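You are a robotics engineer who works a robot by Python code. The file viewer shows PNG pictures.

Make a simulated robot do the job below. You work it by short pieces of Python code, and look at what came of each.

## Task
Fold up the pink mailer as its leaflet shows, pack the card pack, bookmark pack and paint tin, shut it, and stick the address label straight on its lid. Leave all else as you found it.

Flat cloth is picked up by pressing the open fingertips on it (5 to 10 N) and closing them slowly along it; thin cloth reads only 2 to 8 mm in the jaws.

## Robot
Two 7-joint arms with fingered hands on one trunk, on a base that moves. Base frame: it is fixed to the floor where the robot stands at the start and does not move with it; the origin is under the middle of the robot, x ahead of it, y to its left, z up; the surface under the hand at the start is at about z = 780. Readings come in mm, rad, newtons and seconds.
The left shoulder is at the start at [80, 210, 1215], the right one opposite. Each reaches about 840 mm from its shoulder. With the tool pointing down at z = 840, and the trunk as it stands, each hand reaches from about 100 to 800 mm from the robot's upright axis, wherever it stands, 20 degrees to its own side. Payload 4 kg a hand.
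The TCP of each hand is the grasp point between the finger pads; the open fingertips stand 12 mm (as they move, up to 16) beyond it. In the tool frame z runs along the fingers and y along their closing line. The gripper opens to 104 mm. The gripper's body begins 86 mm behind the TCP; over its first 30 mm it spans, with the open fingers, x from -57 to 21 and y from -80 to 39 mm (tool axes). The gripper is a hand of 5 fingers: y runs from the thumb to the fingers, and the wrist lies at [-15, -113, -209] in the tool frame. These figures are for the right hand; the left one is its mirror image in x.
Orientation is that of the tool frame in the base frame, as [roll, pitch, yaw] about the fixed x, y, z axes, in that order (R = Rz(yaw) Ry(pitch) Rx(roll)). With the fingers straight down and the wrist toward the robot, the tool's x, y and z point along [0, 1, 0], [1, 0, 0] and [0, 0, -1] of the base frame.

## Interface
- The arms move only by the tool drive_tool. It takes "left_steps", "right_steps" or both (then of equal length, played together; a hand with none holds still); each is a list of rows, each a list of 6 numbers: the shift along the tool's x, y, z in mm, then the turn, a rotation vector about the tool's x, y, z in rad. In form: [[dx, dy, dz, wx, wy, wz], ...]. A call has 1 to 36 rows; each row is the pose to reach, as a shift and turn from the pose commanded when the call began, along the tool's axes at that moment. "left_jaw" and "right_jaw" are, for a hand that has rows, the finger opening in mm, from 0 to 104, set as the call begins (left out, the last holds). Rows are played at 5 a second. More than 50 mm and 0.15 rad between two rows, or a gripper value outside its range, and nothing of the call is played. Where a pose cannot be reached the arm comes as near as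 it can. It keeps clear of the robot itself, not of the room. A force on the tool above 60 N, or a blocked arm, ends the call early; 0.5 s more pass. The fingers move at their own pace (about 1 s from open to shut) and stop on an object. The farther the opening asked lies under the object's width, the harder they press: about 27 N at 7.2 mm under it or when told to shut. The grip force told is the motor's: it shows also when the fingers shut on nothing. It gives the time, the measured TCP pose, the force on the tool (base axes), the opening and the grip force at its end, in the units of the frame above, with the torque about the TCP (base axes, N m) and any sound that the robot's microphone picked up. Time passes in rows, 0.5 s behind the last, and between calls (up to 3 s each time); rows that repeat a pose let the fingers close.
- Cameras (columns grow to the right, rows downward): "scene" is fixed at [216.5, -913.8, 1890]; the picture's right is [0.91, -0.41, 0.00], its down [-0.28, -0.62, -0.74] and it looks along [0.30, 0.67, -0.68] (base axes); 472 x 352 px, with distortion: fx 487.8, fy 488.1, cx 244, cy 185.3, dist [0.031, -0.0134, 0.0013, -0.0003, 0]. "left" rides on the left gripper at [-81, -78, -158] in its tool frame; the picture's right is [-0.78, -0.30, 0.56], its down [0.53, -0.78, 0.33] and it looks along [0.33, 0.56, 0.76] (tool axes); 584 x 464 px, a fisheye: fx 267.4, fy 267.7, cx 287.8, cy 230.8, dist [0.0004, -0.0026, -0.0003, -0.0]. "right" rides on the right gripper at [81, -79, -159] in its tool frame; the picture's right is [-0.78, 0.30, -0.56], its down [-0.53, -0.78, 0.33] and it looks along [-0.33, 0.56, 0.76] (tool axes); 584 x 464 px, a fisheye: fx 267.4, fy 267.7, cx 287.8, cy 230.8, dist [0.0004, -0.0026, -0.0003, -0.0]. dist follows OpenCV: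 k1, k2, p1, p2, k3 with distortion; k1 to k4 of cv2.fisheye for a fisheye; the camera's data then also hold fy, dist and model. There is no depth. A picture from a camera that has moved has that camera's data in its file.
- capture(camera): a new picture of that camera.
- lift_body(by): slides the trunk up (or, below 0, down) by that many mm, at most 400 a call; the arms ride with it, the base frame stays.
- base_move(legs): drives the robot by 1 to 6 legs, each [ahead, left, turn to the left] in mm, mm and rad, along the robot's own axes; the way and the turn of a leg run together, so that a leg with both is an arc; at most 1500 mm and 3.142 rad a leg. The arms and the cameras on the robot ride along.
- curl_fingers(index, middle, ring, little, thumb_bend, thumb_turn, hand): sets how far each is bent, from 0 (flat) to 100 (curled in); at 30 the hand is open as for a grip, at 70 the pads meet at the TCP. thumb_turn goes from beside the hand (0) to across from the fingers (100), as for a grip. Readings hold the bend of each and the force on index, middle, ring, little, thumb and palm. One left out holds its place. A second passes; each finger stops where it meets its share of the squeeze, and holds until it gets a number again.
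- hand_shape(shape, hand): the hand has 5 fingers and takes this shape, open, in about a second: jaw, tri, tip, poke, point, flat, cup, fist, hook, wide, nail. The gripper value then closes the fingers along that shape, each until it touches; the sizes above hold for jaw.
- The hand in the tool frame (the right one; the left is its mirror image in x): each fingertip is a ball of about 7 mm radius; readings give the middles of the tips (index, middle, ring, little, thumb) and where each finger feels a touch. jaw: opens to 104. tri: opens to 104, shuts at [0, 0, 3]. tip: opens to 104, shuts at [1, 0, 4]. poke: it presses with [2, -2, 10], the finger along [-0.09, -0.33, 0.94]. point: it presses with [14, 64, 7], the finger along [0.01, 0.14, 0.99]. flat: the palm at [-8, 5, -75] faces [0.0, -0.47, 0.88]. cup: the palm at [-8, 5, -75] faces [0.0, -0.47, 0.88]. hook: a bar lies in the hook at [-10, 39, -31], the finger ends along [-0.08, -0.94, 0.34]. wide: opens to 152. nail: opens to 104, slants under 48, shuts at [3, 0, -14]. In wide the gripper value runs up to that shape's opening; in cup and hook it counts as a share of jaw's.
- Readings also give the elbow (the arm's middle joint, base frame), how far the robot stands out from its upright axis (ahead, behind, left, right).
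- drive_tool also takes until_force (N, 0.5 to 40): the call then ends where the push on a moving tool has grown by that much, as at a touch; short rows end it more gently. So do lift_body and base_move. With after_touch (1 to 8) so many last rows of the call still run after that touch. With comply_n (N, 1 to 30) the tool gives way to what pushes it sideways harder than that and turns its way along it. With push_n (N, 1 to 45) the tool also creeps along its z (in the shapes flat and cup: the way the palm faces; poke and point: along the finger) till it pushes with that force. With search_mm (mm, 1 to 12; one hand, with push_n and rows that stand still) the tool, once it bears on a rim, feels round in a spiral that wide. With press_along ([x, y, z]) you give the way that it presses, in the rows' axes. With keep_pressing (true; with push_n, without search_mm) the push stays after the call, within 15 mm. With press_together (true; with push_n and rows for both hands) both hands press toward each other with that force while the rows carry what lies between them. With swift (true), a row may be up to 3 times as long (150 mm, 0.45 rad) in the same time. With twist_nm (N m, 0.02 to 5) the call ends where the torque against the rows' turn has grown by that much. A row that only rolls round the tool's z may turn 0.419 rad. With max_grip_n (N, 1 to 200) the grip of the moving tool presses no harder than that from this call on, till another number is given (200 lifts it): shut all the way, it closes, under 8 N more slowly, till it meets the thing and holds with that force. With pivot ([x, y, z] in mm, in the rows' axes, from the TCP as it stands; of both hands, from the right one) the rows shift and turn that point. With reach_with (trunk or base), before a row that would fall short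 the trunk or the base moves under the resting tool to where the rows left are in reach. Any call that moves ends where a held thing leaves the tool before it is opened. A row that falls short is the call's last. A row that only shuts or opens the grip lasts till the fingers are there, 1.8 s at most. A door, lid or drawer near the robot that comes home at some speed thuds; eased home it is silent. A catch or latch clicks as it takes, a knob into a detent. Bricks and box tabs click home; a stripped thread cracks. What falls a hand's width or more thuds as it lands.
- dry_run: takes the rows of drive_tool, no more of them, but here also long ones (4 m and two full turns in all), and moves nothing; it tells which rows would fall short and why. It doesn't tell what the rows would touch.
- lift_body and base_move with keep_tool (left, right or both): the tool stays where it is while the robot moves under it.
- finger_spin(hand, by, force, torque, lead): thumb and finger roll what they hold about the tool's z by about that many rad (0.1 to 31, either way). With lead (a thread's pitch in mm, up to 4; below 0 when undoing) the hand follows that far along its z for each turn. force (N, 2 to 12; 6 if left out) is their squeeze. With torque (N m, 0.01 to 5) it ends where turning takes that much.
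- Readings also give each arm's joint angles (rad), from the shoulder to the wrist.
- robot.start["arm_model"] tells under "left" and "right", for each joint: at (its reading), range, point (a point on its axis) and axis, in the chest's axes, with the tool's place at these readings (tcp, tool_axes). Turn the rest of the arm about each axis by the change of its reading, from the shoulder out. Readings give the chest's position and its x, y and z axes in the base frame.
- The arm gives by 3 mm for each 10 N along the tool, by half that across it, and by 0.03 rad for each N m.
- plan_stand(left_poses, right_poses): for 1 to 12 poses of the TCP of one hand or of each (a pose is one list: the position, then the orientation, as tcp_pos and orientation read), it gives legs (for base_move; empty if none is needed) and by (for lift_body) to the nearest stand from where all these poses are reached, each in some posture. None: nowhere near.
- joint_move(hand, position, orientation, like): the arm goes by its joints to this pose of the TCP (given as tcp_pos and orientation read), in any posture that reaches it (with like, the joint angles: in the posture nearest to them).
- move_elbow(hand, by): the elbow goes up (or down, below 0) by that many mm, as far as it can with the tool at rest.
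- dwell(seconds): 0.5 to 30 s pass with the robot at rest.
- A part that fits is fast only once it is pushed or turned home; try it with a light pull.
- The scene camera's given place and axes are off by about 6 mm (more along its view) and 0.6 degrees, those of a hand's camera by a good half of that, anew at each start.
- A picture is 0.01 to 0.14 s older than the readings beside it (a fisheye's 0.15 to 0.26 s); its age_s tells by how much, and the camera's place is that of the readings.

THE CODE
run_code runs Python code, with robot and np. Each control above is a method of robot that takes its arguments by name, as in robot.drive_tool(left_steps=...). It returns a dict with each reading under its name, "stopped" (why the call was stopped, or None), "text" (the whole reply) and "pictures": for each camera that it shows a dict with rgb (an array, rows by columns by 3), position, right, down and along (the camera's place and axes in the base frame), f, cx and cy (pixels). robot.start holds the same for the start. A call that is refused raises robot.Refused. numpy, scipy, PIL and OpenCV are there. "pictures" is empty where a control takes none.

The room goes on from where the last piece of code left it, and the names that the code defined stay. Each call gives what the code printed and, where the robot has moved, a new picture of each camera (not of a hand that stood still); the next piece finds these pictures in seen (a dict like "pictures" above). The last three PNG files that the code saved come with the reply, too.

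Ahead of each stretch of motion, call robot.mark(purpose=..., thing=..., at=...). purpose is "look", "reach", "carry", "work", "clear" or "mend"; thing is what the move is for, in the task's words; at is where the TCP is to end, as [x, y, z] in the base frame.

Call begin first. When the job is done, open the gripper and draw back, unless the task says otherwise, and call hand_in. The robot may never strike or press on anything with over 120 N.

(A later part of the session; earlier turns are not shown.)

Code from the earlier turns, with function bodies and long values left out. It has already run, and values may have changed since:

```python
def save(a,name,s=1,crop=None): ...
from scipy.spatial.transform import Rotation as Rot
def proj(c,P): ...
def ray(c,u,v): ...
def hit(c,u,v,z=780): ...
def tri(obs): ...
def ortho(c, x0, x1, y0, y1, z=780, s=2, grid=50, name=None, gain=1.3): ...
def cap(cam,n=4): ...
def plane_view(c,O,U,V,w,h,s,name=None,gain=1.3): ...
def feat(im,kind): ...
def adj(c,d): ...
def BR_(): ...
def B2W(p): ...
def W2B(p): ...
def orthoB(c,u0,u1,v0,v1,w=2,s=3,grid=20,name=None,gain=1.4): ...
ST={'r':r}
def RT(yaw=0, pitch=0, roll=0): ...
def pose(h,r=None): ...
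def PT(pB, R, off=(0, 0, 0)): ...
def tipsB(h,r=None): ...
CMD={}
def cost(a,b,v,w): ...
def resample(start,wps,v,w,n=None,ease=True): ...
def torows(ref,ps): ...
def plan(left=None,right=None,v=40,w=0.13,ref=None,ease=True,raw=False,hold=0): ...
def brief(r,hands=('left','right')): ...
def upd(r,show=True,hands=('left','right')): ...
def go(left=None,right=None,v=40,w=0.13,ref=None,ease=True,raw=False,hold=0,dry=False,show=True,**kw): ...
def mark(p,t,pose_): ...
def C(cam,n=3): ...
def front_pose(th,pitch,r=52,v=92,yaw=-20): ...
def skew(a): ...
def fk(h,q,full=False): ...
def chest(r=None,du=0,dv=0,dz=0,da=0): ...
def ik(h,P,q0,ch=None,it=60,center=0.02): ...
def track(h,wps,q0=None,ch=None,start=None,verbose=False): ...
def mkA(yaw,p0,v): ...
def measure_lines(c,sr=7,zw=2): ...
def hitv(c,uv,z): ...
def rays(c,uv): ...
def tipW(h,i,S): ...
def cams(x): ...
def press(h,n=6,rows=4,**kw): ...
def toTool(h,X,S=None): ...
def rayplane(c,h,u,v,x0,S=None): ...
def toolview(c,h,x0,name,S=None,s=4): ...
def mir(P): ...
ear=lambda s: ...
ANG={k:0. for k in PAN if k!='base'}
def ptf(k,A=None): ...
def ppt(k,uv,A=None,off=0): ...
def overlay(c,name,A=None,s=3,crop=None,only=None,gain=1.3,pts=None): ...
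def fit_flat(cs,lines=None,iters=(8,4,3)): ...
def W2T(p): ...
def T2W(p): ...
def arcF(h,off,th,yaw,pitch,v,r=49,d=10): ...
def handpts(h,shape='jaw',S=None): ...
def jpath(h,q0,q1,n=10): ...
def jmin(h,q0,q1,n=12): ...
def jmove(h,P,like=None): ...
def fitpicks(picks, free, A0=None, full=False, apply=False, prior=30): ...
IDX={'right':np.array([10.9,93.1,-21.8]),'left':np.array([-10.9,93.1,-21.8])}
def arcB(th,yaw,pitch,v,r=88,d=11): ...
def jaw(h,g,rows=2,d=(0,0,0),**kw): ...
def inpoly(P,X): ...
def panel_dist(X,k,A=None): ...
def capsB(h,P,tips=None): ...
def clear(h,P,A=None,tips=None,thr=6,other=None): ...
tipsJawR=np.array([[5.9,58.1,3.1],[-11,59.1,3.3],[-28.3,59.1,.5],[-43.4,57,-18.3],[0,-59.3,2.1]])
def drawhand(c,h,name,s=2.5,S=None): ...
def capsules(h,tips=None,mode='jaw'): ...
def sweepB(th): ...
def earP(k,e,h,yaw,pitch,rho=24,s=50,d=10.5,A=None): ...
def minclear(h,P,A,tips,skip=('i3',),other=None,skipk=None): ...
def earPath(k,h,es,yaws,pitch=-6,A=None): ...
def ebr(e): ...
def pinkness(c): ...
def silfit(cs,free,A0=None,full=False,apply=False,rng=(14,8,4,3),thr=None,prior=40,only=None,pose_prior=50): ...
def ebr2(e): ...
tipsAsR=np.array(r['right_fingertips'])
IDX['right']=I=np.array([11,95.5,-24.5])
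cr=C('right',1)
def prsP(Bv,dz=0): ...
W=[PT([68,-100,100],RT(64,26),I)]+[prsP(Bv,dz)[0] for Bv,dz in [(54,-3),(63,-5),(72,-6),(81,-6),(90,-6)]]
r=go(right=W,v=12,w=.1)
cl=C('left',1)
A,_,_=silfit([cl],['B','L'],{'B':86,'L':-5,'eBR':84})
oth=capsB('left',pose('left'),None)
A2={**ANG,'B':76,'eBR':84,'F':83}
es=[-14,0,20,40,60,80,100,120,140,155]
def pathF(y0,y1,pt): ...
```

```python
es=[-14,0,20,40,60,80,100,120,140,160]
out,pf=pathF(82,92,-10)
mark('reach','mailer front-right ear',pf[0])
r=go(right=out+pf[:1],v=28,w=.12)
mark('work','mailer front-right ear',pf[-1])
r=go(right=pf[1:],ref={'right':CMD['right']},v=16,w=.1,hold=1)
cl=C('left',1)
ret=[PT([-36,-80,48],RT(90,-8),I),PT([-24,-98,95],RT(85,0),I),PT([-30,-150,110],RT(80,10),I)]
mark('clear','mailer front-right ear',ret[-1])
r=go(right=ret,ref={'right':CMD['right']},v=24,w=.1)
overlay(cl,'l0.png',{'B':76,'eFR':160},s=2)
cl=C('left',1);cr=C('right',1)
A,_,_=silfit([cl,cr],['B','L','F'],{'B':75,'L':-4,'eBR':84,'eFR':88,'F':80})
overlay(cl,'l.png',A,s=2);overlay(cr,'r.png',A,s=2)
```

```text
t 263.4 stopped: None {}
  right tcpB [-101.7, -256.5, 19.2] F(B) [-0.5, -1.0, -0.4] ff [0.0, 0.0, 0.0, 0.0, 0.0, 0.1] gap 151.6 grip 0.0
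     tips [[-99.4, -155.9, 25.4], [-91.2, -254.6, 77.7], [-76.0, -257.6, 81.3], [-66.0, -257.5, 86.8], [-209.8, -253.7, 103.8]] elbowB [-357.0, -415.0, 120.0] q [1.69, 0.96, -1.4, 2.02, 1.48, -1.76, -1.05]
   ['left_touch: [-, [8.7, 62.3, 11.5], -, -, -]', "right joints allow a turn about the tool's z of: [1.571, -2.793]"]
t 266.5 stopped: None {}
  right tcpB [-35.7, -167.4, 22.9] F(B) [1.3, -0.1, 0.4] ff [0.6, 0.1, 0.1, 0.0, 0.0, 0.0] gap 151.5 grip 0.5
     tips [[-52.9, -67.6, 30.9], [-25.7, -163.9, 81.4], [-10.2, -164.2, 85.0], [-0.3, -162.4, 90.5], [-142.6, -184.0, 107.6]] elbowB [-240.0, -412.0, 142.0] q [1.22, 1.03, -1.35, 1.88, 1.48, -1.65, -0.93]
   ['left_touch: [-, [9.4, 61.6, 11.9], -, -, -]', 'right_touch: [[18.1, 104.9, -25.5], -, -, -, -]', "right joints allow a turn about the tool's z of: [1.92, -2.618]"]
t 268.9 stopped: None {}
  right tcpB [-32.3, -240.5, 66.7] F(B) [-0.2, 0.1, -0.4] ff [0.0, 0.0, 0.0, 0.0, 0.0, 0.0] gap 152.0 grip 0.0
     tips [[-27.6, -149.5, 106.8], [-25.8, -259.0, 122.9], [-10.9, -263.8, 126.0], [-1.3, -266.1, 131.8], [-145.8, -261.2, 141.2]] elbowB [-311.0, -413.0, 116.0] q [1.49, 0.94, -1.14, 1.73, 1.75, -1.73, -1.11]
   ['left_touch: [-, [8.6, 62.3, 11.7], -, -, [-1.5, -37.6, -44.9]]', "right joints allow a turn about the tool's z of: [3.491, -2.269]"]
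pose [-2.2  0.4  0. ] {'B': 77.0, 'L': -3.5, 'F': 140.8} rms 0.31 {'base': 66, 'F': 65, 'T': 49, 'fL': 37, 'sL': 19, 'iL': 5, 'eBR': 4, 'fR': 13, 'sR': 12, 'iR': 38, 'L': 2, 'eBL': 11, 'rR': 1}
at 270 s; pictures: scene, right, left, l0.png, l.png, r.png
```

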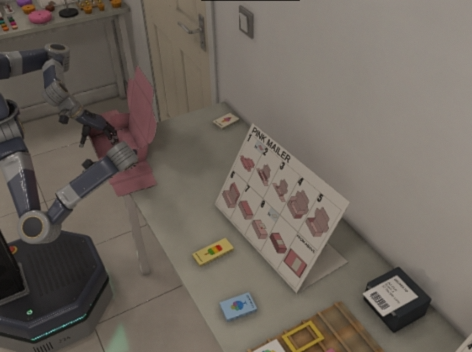

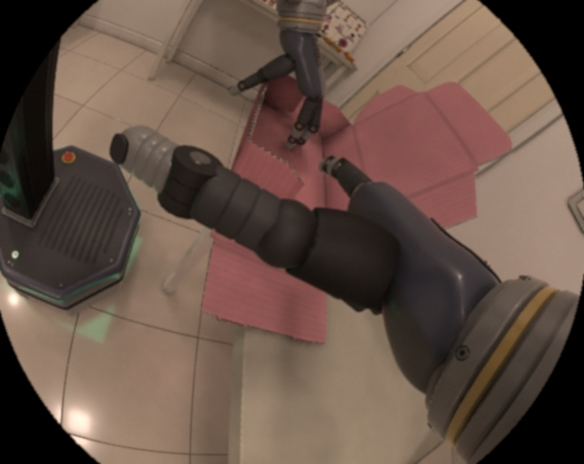

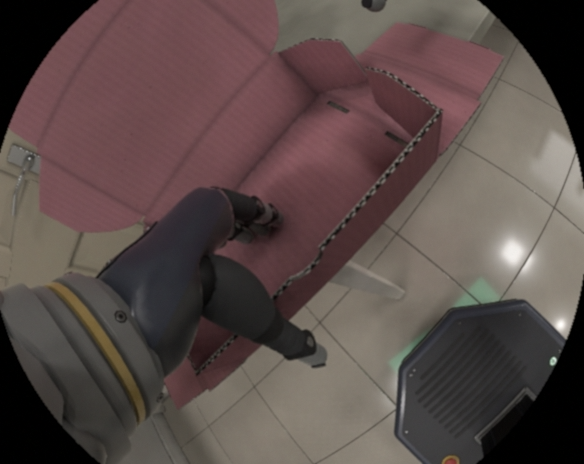

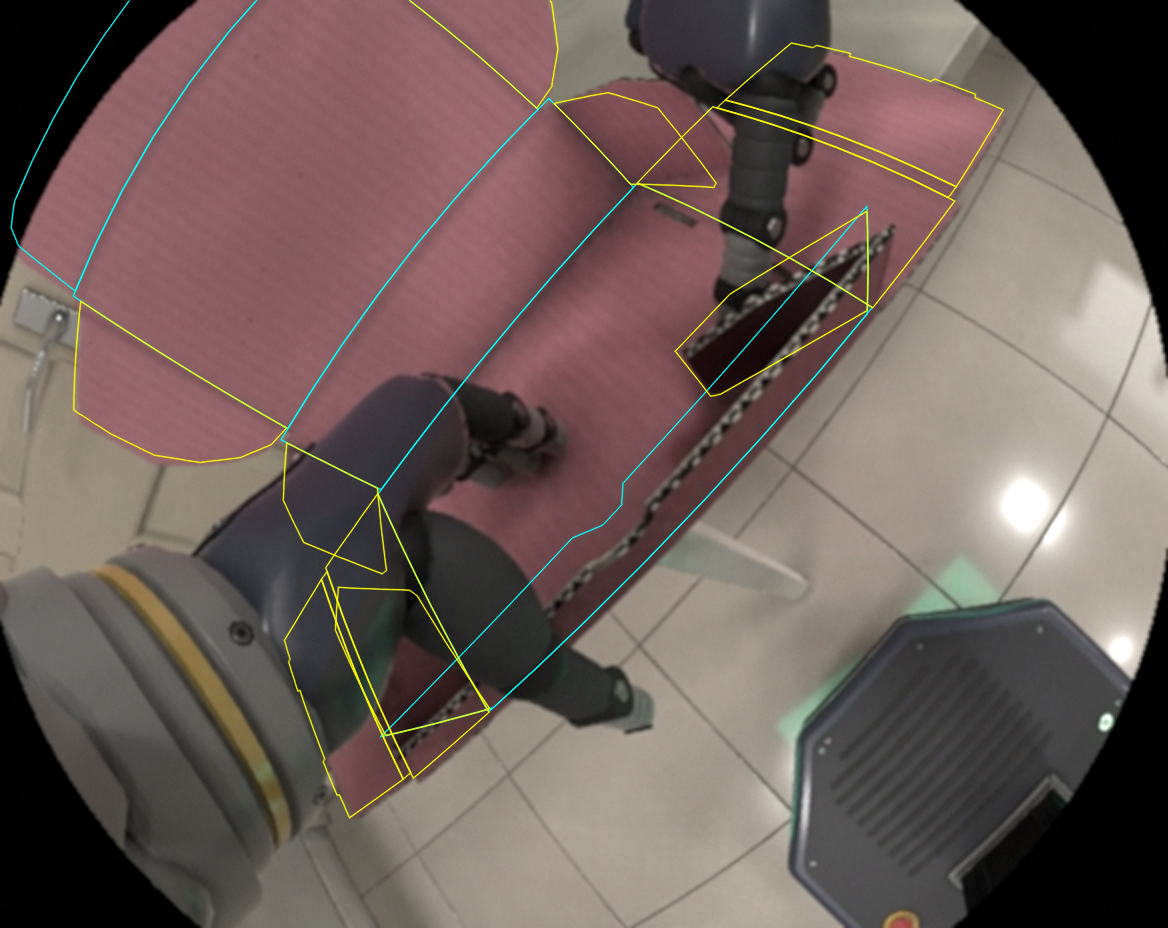

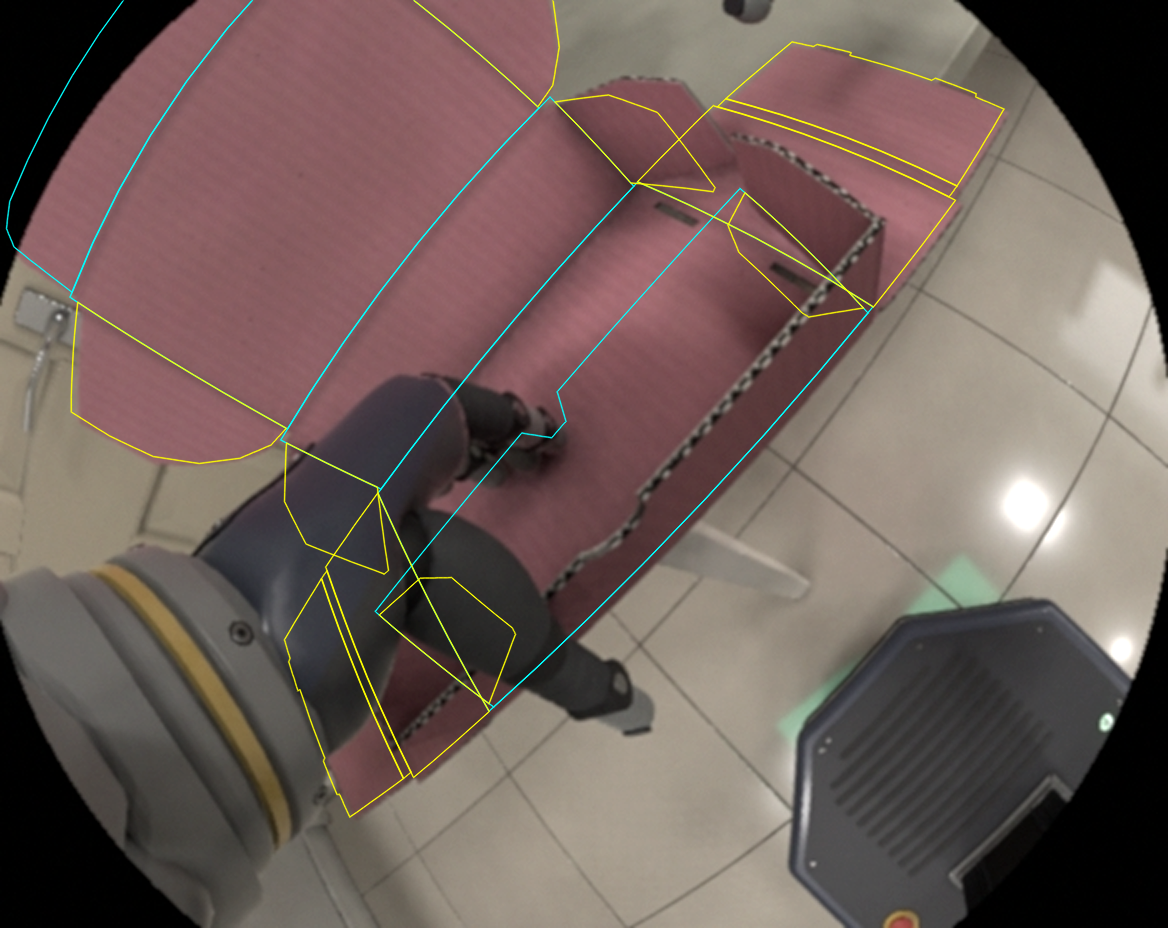

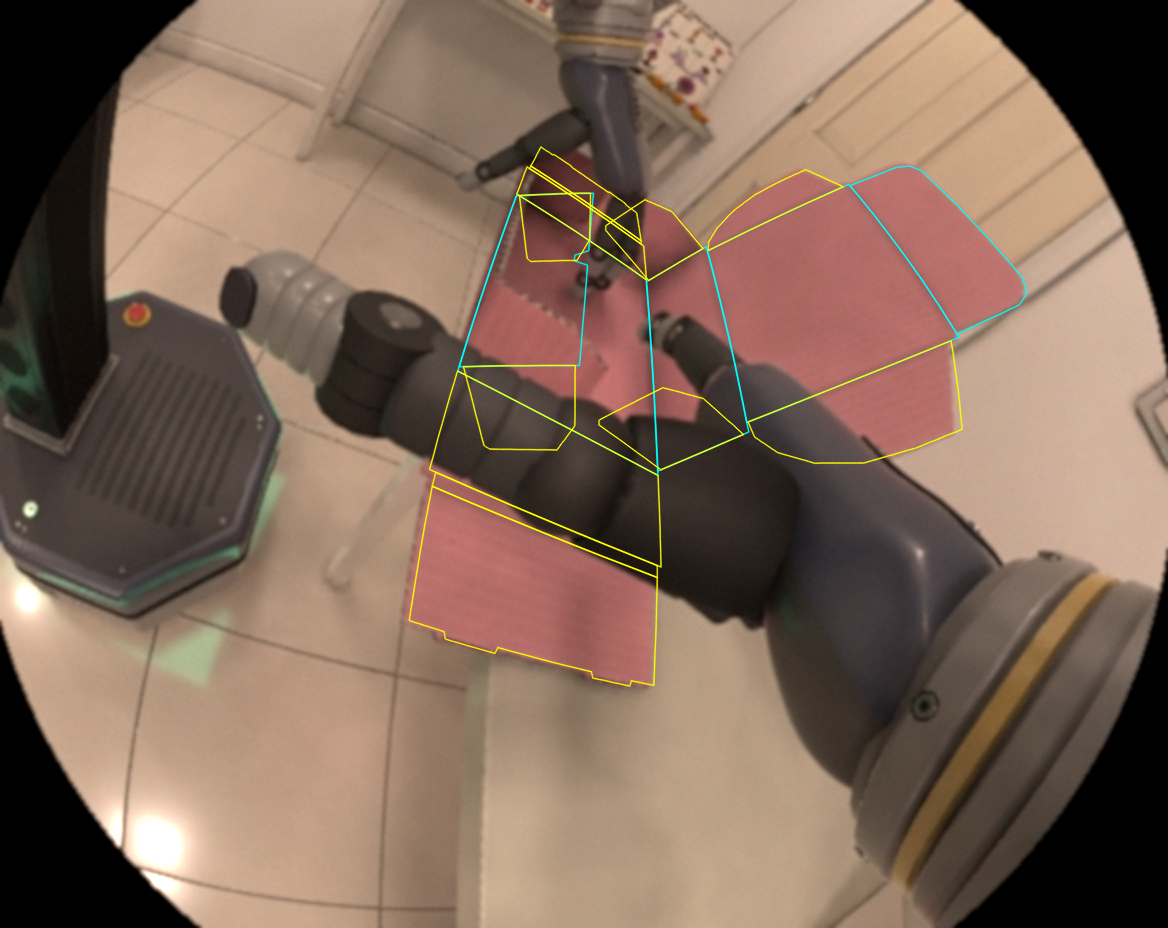

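```python
ANG.update(B=77,L=-3.5,F=80,eBR=62,eFR=88,eBL=86,eFL=90)
cl=C('left',2);cr=C('right',1)
_=silfit([cl,cr],['B','L'],apply=True,only=['base','T','fL','sL','iL','fR','sR','iR','L'])
for v in (-121,-200,-260,-320,-400):
    us=np.linspace(-80,30,221);T=W2T(B2W(np.c_[us,np.full(221,v),np.zeros(221)]));print(v,us[np.argmin(abs(T[:,0]+102))])
print(np.round(tipsJawR,1).tolist())
r=ST['r'];p,R=pose('left');print('thumb touch',W2B(p+R@np.array([-1.5,-37.6,-44.9])))
IJ=np.array([6,58.5,3.]);MJ=np.array([-10.5,59,4.])
def tipon(h,k,uv,A,R,off,tips,pen=0):
    # pose with the tool point over panel point uv, backed off along the panel normal until the hand just touches
    lo,hi=4,60
    for i in range(14):
        d=(lo+hi)/2;P=PT(ppt(k,uv,A,off=-d),R,off);X,Rr,N=capsB(h,P,tips);c=(panel_dist(X,k,A)-Rr)
        if c.min()<-pen: lo=d
        else: hi=d
    return P,round(d,1),str(N[c.argmin()])
for yaw,pt in [(45,40),(55,40),(55,30),(45,30),(65,35)]:
    for u in (-58,):
        A={**ANG,'sR':0}
        P,d,n=tipon('right','iR',(u,-244),A,RT(yaw,pt),IJ,tipsJawR)
        print(yaw,pt,u,d,n,W2B(P[0]+P[1]@IJ).round(),clear('right',P,A,tipsJawR,thr=9),track('right',[P])[:2])
overlay(cl,'l.png',s=2)
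```

```text
pose [-2.5  0.5  0. ] {'B': 76.7, 'L': -3.3} rms 0.3 {'T': 47, 'fL': 38, 'sL': 18, 'iL': 3, 'fR': 13, 'sR': 11, 'base': 10, 'iR': 37, 'L': 2}
-121 -34.0
-200 -28.0
-260 -23.5
-320 -19.0
-400 -13.0
[[5.9, 58.1, 3.1], [-11.0, 59.1, 3.3], [-28.3, 59.1, 0.5], [-43.4, 57.0, -18.3], [0.0, -59.3, 2.1]]
thumb touch [-91.56670833  36.92185784  66.87636667]
45 40 -58 37.2 m2 [ -58. -244.  -35.] {'iR:m1': 5, 'iR:m2': 0, 'iR:m3': 8, 'table:l3': 5, 'table:r2': 7, 'table:r3': 5} (np.float64(0.7), np.float64(0.0))
55 40 -58 40.2 m2 [ -58. -244.  -38.] {'iR:m1': 4, 'iR:m2': 0, 'table:l2': 1, 'table:l3': -3, 'table:r2': 2, 'table:r3': 1} (np.float64(0.1), np.float64(0.0))
55 30 -58 52.9 m1 [ -58. -244.  -51.] {'iR:m1': 0, 'iR:m2': 1, 'table:l1': 6, 'table:l2': -2, 'table:l3': -4, 'table:r2': 0, 'table:r3': 2} (np.float64(0.1), np.float64(0.0))
45 30 -58 47.8 m1 [ -58. -244.  -46.] {'iR:m1': 0, 'iR:m2': 0, 'table:l2': 6, 'table:l3': 3, 'table:r2': 5, 'table:r3': 6} (np.float64(0.0), np.float64(0.01))
65 35 -58 49.1 m1 [ -58. -244.  -47.] {'iR:m1': 0, 'iR:m2': 1, 'table:l1': -2, 'table:l2': -8, 'table:l3': -7, 'table:palm': 9, 'table:r1': 5, 'table:r2': -3, 'table:r3': -2} (np.float64(0.0), np.float64(0.03))
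at 270 s; pictures: l.png
```

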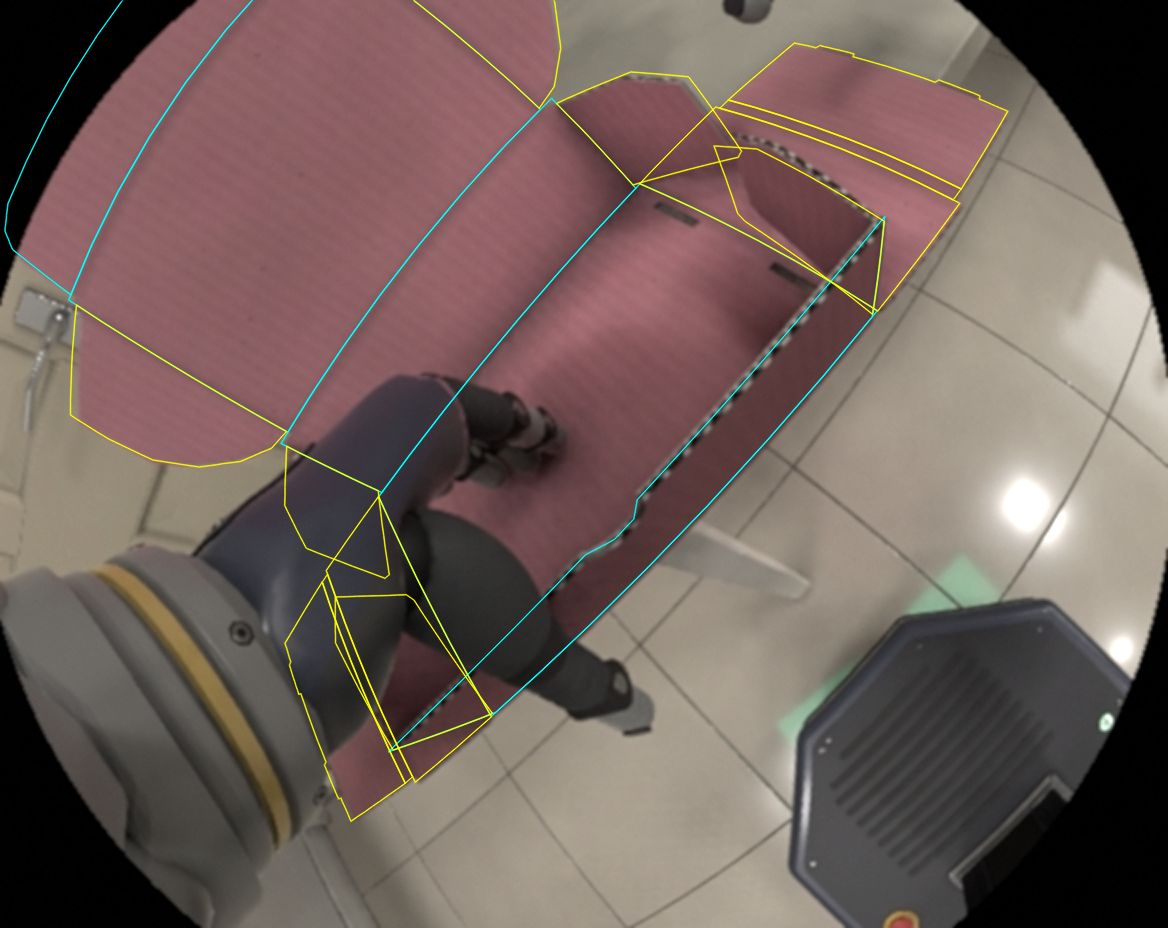

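```python
oth=capsB('left',pose('left'),None)
def fold(s,ph,S='R'): return {'s'+S:s,'r'+S:min(ph,90),'i'+S:max(ph-90,0)}
A0={**ANG,'F':90,'eBR':88}
def liftP(s,ph=0,pen=1):
    yaw=np.interp(s,[0,15,70],[62,64,88]);pt=np.interp(s,[0,40,90],[22,22,20])-np.interp(ph,[30,90,130],[0,20,42]);u=np.interp(s,[10,75],[-57,-30])
    return tipon('right','iR',(u,-241),{**A0,**fold(s,ph)},RT(yaw,pt),I,tipsAsR,pen)
path=[]
for s,ph in [(0,0),(15,0),(30,0),(45,0),(60,0),(75,0),(91,0),(91,20),(91,45),(91,70),(91,90),(91,110),(91,130)]:
    P,d,n=liftP(s,ph);path.append(P);print(s,ph,d,n,W2B(P[0]+P[1]@I).round(),clear('right',P,{**A0,**fold(s,ph)},tipsAsR,thr=9,other=oth))
pre=[PT([-55,-262,70],RT(70,18),I),PT([-72,-285,10],RT(62,22),I),PT([-72,-278,-24],RT(62,22),I),PT([-58,-243,-24],RT(62,22),I)]
for P in resample(pose('right'),pre+path[:1],20,.15): print(W2B(P[0]+P[1]@I).round(),clear('right',P,ANG,tipsAsR,thr=9))
print(track('right',pre+path))
go(right=pre+path,dry=True,v=45,w=.145)
def yawAbout(P,X,deg):
    Rz=Rot.from_euler('z',deg,degrees=True).as_matrix();return (X+Rz@(P[0]-X),Rz@P[1])
Xc=B2W(tipsB('left')[1])
for dy in (0,-10,-18,-22,-26):
    P=yawAbout(pose('left'),Xc,dy);print(dy,[(F,{k:v for k,v in clear('left',P,{**ANG,'F':F,'B':80},None,thr=9).items() if k[:2] not in('ba','ta')}) for F in (80,85,91)])
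go(left=[yawAbout(CMD['left'],Xc,-23)],ref=CMD,dry=True)
```

```text
0 0 23.3 i2 [ -57. -241.  -21.] {'iR:i2': -1, 'iR:i3': 3}
15 0 17.4 i2 [ -55. -241.   18.] {'iR:i2': -1, 'iR:i3': 1}
30 0 12.9 i2 [ -49. -231.   54.] {'iR:i2': -1, 'iR:i3': 0}
45 0 9.0 i3 [ -42. -211.   84.] {'iR:i2': 0, 'iR:i3': -1}
60 0 8.8 i3 [ -36. -186.  106.] {'iR:i2': 4, 'iR:i3': -1}
75 0 8.6 i3 [ -30. -157.  121.] {'iR:i2': 8, 'iR:i3': -1}
91 0 8.5 i3 [ -30. -122.  127.] {'iR:i3': -1}
91 20 8.4 i3 [ -30. -102.  126.] {'iR:i3': -1}
91 45 8.4 i3 [-30. -79. 116.] {'iR:i3': -1}
91 70 8.4 i3 [-30. -63.  96.] {'iR:i3': -1}
91 90 8.5 i3 [-30. -57.  77.] {'iR:i3': -1}
91 110 8.6 i3 [-30. -58.  60.] {'iR:i3': -1, 'rR:m1': 7, 'rR:m2': 8, 'sR:m1': 6, 'sR:m2': 7}
91 130 8.6 i3 [-30. -64.  44.] {'iR:i2': 8, 'iR:i3': -1, 'rR:m1': 6, 'rR:m2': 8, 'sR:m1': 5, 'sR:m2': 6}
[ -27. -159.  104.] {}
[ -31. -176.   98.] {}
[ -36. -194.   92.] {}
[ -41. -212.   86.] {}
[ -46. -229.   81.] {}
[ -51. -247.   75.] {}
[ -56. -263.   67.] {}
[ -60. -269.   51.] {}
[ -65. -275.   35.] {}
[ -69. -281.   19.] {}
[ -72. -283.    2.] {}
[ -72. -279.  -17.] {}
[ -67. -267.  -24.] {}
[ -60. -249.  -24.] {'iR:i2': 5, 'iR:i3': 6}
[ -57. -241.  -21.] {'iR:i2': -1, 'iR:i3': 3}
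(np.float64(0.0), np.float64(0.0), array([ 1.05658595,  1.44897922, -1.50700366,  1.88281041,  1.63065946,
       -1.46139176, -0.64392242]))
18 rows: every row is in reach
right fingertips at the last pose, as now bent (base frame): [[343.0, 532.0, 825.0], [366.0, 449.0, 894.0], [381.0, 449.0, 899.0], [392.0, 451.0, 903.0], [248.0, 438.0, 923.0]]
0 [(80, {'F:t1': 8}), (85, {}), (91, {})]
-10 [(80, {'F:t1': 4, 'F:t2': 6}), (85, {'F:t1': 8}), (91, {})]
-18 [(80, {'F:t1': -1, 'F:t2': 0}), (85, {'F:t1': 3, 'F:t2': 5}), (91, {'F:t1': 9})]
-22 [(80, {'F:t1': -3, 'F:t2': -4, 'F:t3': 6}), (85, {'F:t1': 0, 'F:t2': 2}), (91, {'F:t1': 5, 'F:t2': 8})]
-26 [(80, {'F:t1': -4, 'F:t2': -8, 'F:t3': 2}), (85, {'F:t1': -3, 'F:t2': -2, 'F:t3': 6}), (91, {'F:t1': 2, 'F:t2': 4})]
5 rows: every row is in reach
left fingertips at the last pose, as now bent (base frame): [[360.0, 612.0, 776.0], [371.0, 625.0, 775.0], [381.0, 637.0, 779.0], [391.0, 650.0, 798.0], [271.0, 687.0, 793.0]]
at 270 s; pictures: scene
```

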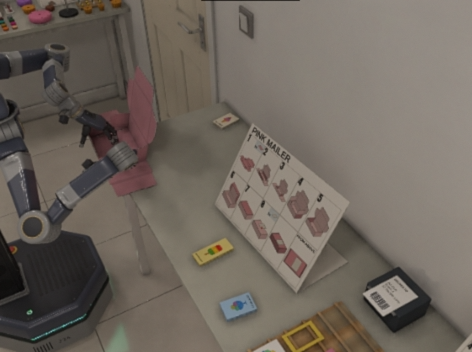

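```python
mark('reach','mailer right side wall',pre[-1])
Ly=yawAbout(CMD['left'],Xc,-19)
r=go(left=[Ly],right=pre,ref={'left':CMD['left']},v=26,w=.1)
cl=C('left',1);cr=C('right',1)
A,_,_=silfit([cl,cr],['B','L'],{'F':90},only=['base','T','fL','sL','iL','fR','sR','iR','L'])
overlay(cl,'l.png',A,s=2);overlay(cr,'r.png',A,s=2)
```

```text
t 272.5 stopped: None {}
  left tcpB [-52.2, 48.6, 17.9] F(B) [1.9, -1.8, 23.9] ff [0.0, 22.4, 0.0, 0.1, 0.8, 0.0] gap 101.5 grip 0.1
     tips [[-8.4, 10.8, 10.3], [3.6, 23.3, 11.4], [11.4, 36.9, 14.3], [19.8, 50.6, 33.7], [-101.4, 82.0, 20.4]] elbowB [-120.0, 417.0, 230.0] q [0.48, 1.32, -1.7, 2.06, 0.82, -1.25, 1.0]
  right tcpB [-88.8, -317.4, -82.0] F(B) [-0.8, -0.7, -0.2] ff [0.0, 0.0, 0.1, 0.0, 0.0, 0.0] gap 152.0 grip 0.1
     tips [[-62.0, -241.4, -23.6], [-93.3, -347.3, -30.8], [-80.8, -356.8, -28.2], [-72.9, -363.0, -22.7], [-210.1, -316.6, -17.7]] elbowB [-362.0, -270.0, 17.0] q [1.84, 0.39, -0.92, 1.45, 1.34, -1.94, -1.66]
   ['left_touch: [-, [8.6, 62.4, 10.9], -, -, [2.3, -33.6, -47.8]]', "left joints allow a turn about the tool's z of: [3.665, -2.094]", "right joints allow a turn about the tool's z of: [2.967, -1.92]"]
pose [ 0.8  1.5 -0.1] {'B': 78.1, 'L': -5.0} rms 0.25 {'T': 49, 'sL': 16, 'iL': 10, 'fR': 30, 'sR': 17, 'iR': 30, 'base': 9, 'fL': 25, 'L': 3}
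at 273 s; pictures: scene, right, left, l.png, r.png
```

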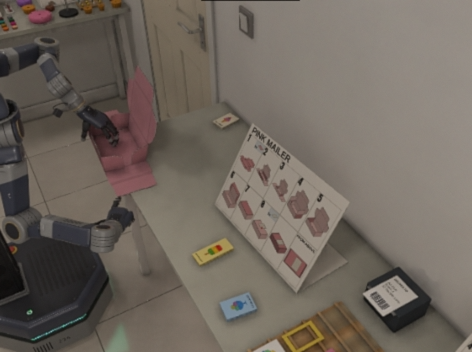

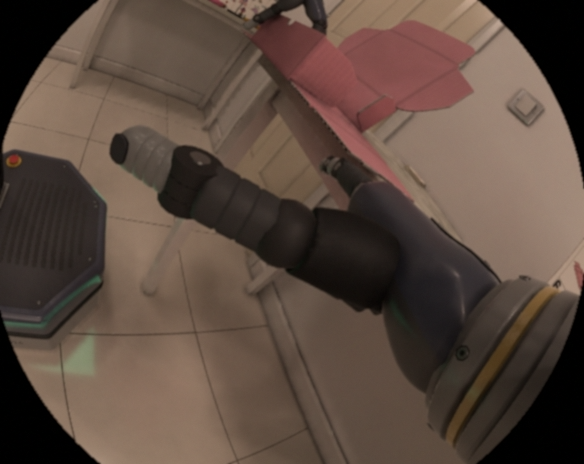

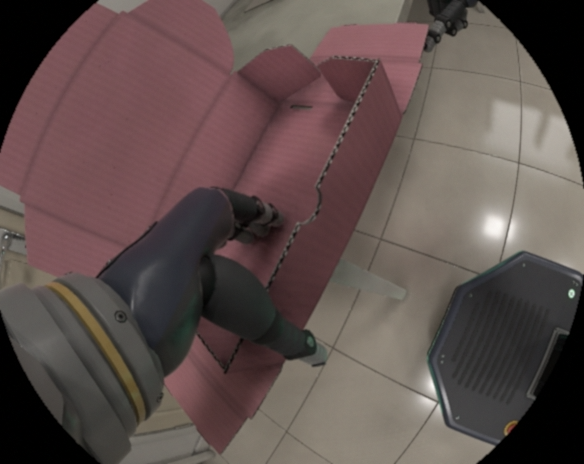

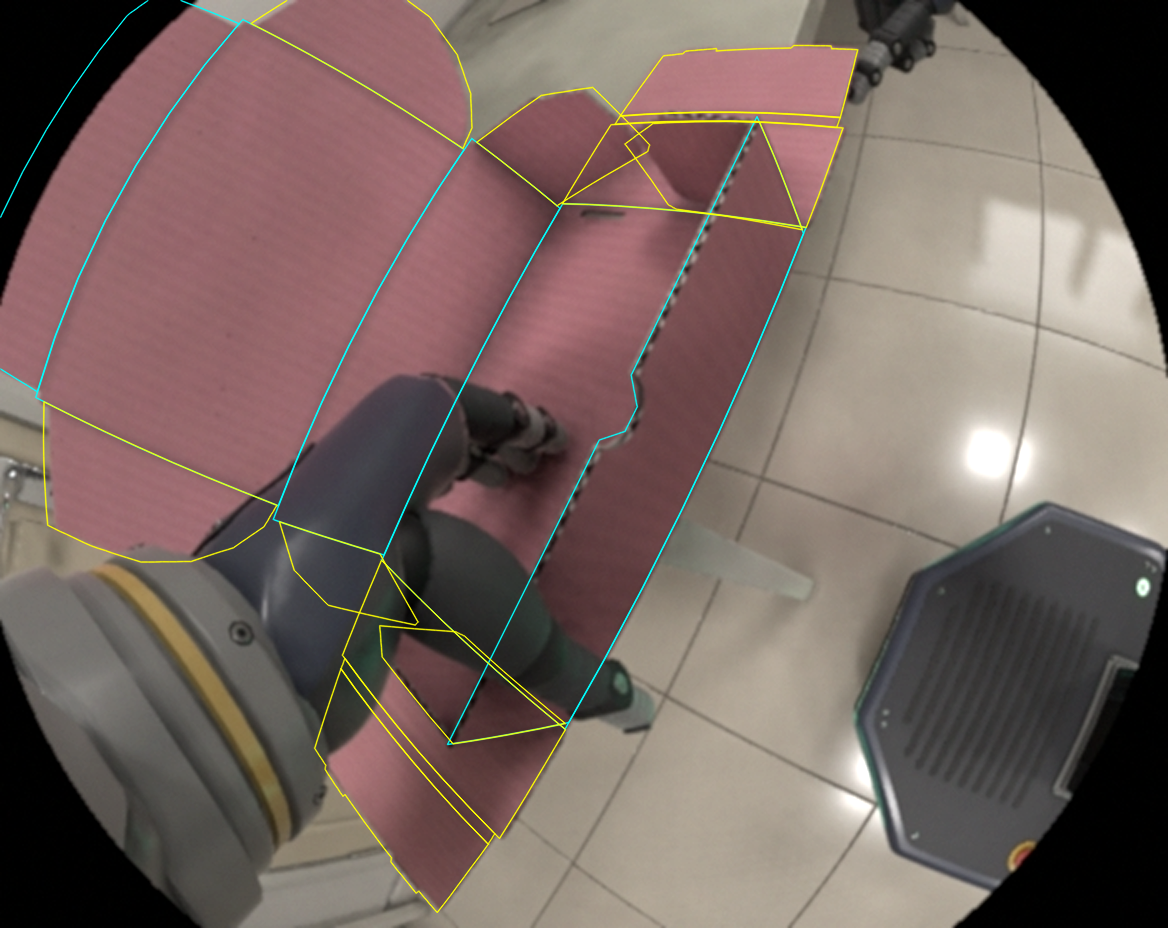

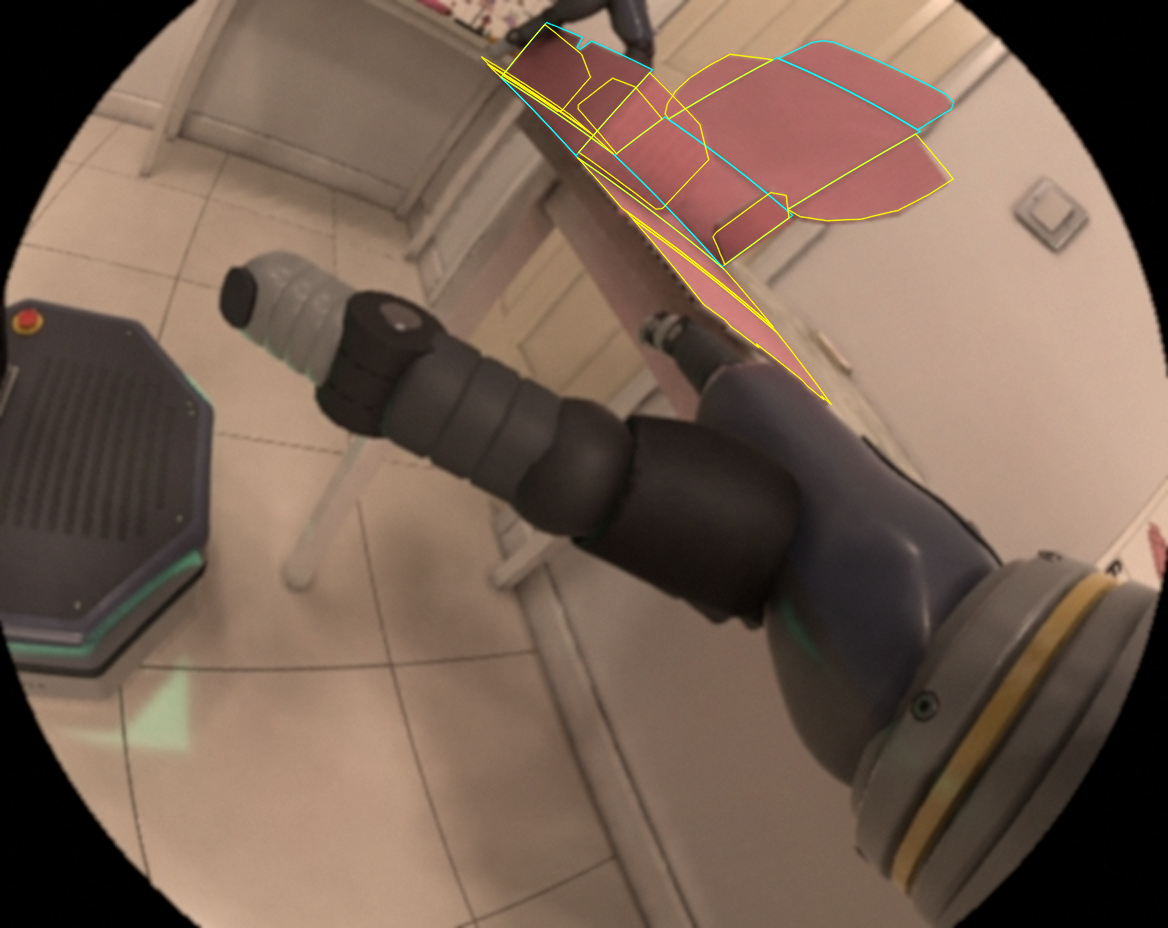

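```python
def liftP(s,ph=0,pen=1.5):
    yaw=np.interp(s,[0,15,70],[62,64,88]);pt=np.interp(s,[0,40,90],[22,22,20])-np.interp(ph,[30,90,130],[0,20,42]);u=np.interp(s,[0,20,75],[-49,-46,-30])
    return tipon('right','iR',(u,-240),{**A0,**fold(s,ph)},RT(yaw,pt),I,tipsAsR,pen)
ss=[0,10,20,30,45,60,75,90];path=[liftP(s)[0] for s in ss]
for s,P in zip(ss[:3],path): print(s,clear('right',P,{**A0,**fold(s,0)},tipsAsR,thr=12))
mark('work','mailer right side wall',path[-1])
r=go(right=path,ref={'right':CMD['right']},v=13,w=.08)
cl=C('left',1);cr=C('right',1)
A,_,_=silfit([cl,cr],['sR','rR'],{**A0,'sR':88},only=['base','T','fL','sL','iL','fR','sR','iR','L'])
overlay(cl,'l.png',A,s=2);overlay(cr,'r.png',A,s=2)
```

```text
0 {'iR:i1': 7, 'iR:i2': -2, 'iR:i3': 3, 'table:l1': 11, 'table:palm': 6}
10 {'iR:i1': 10, 'iR:i2': -1, 'iR:i3': 1, 'table:l1': 11}
20 {'iR:i2': -2, 'iR:i3': 0}
t 276.8 stopped: None {}
  right tcpB [-23.8, -205.2, 70.8] F(B) [-1.1, -0.8, 0.2] ff [0.9, 0.1, 0.1, 0.0, 0.1, 0.1] gap 149.5 grip 0.9
     tips [[-36.4, -123.6, 124.2], [-14.7, -232.7, 122.8], [0.7, -235.7, 125.5], [10.5, -237.6, 131.0], [-133.2, -255.8, 136.7]] elbowB [-291.0, -402.0, 111.0] q [1.41, 0.91, -1.15, 1.62, 1.9, -1.73, -1.24]
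   ['left_touch: [-, [9.1, 62.4, 12.2], -, -, [1.5, -35.5, -47.1]]', 'right_touch: [[12.1, 103.3, -22.9], -, -, -, -]', "right joints allow a turn about the tool's z of: [3.665, -2.094]"]
pose [ 3.6 -3.9  1. ] {'sR': 83.6, 'rR': 23.9} rms 0.37 {'fL': 2, 'sL': 21, 'iL': 31, 'sR': 9, 'iR': 16, 'fR': 1, 'L': 1}
at 277 s; pictures: scene, right, l.png, r.png
```

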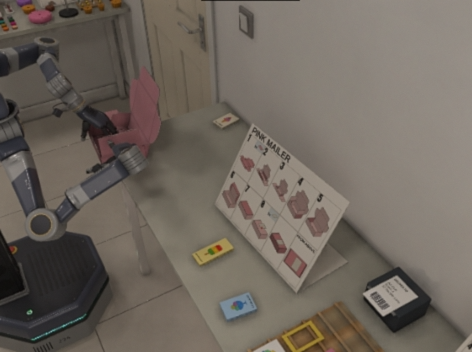

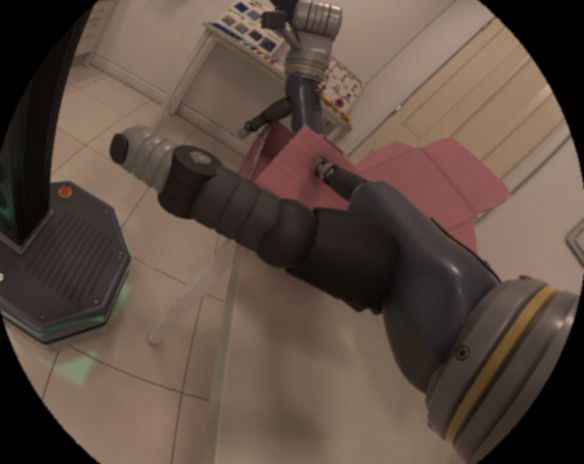

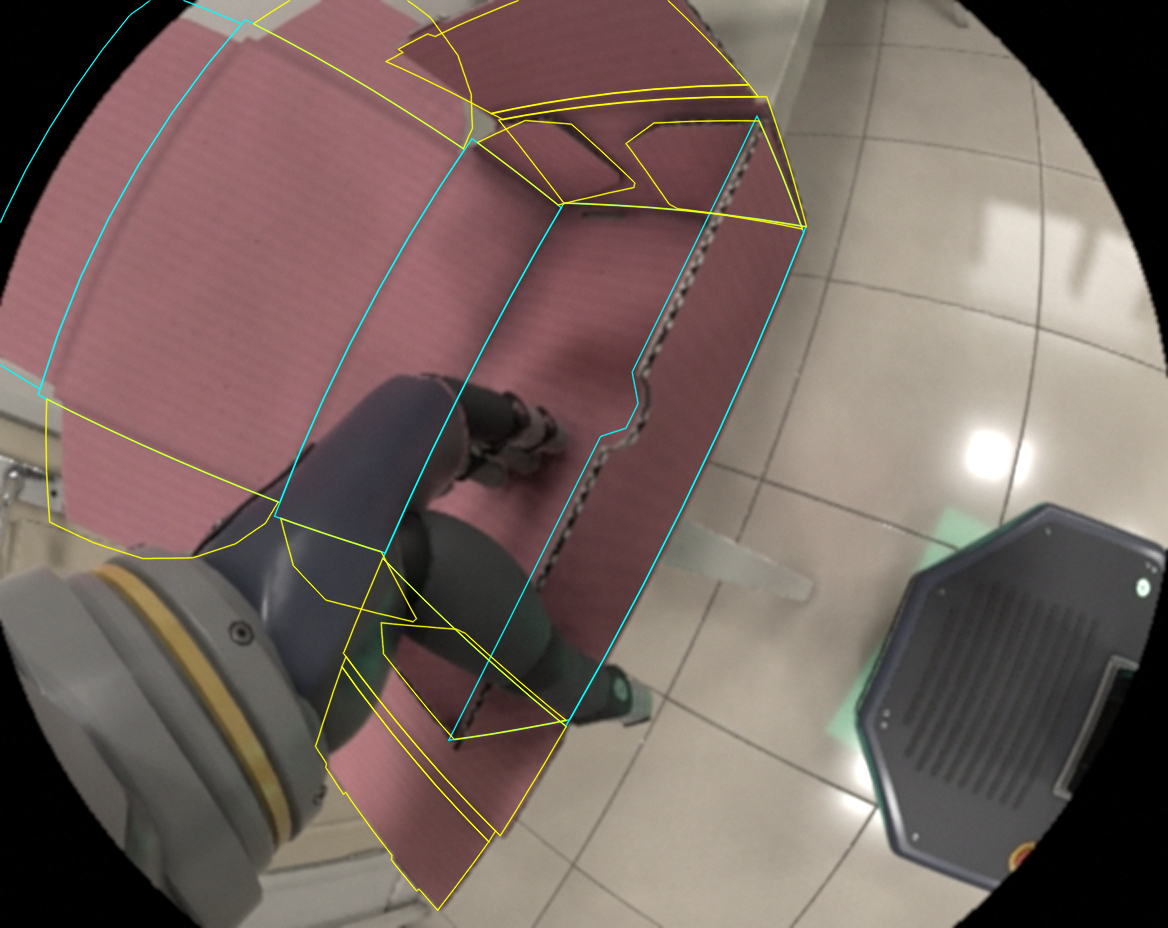

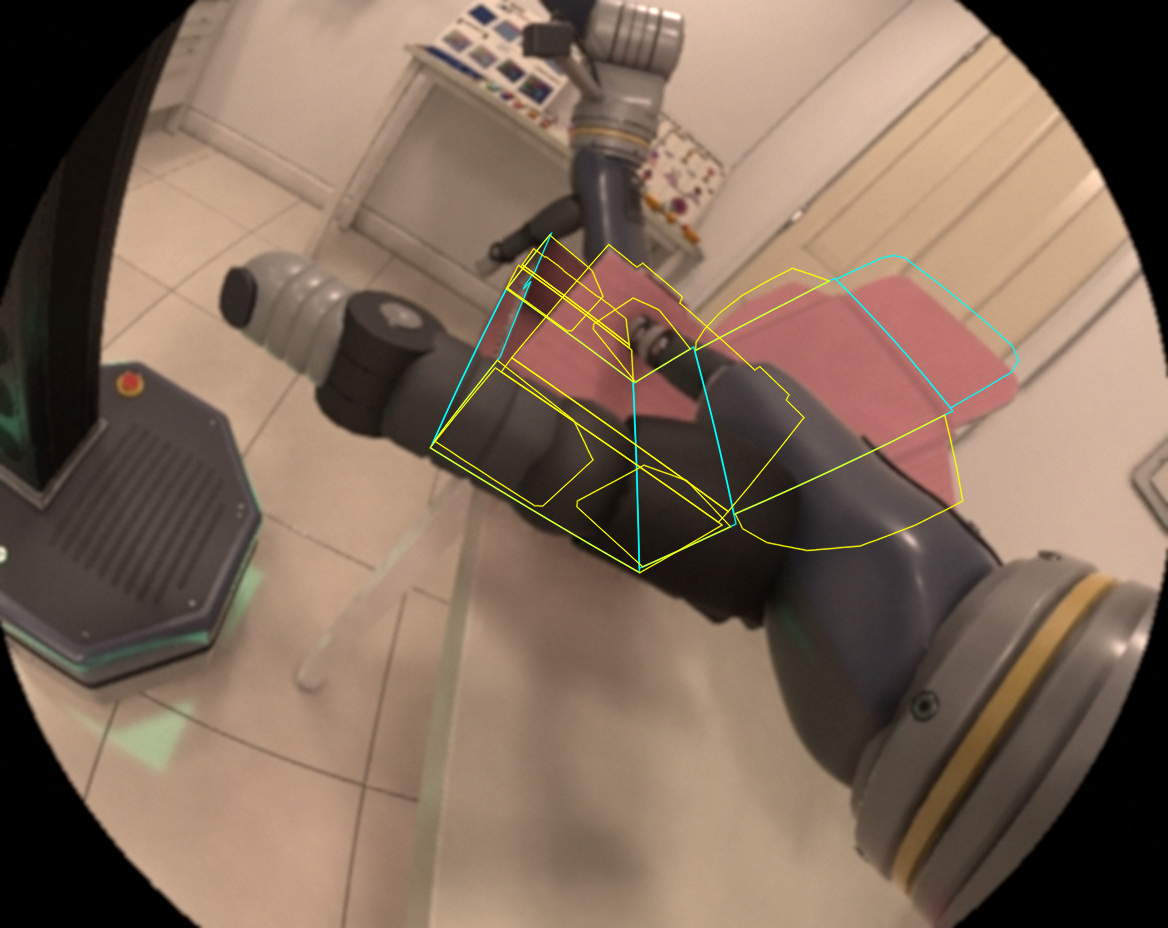

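```python
path=[liftP(91,ph)[0] for ph in (15,35,55,75)]
mark('work','mailer right inner flap',path[-1])
r=go(right=path,ref={'right':CMD['right']},v=10,w=.08)
cl=C('left',1);cr=C('right',1)
A={**A0,'sR':91,'rR':45,'iR':30}
A,_,_=silfit([cl,cr],['L'],{**A,'L':-12},only=['base','T','fL','sL','iL','L'])
overlay(cl,'l.png',A,s=4,crop=(150,0,450,160));save(cl['rgb'],'l2.png',4,(150,0,450,160));overlay(cr,'r.png',A,s=2)
```

```text
t 279.2 stopped: None {}
  right tcpB [-26.0, -155.9, 59.5] F(B) [1.2, -4.7, 4.2] ff [4.6, 0.0, 0.0, 0.1, 0.1, 0.1] gap 152.0 grip 2.3
     tips [[-34.7, -61.4, 95.4], [-16.3, -169.5, 116.6], [-0.8, -171.6, 119.8], [9.1, -172.1, 125.5], [-134.4, -188.8, 137.2]] elbowB [-255.0, -409.0, 129.0] q [1.28, 0.99, -1.24, 1.82, 1.7, -1.6, -0.98]
   ['left_touch: [-, [8.8, 60.9, 10.5], -, -, -]', 'right_touch: [[12.3, 98.5, -22.1], -, -, -, -]', "right joints allow a turn about the tool's z of: [2.094, -2.618]"]
pose [ 1.1 -0.4  0.1] {'L': -6.4} rms 0.26 {'T': 48, 'fL': 30, 'sL': 14, 'iL': 10, 'base': 8, 'L': 3}
at 280 s; pictures: scene, right, l.png, l2.png, r.png
```

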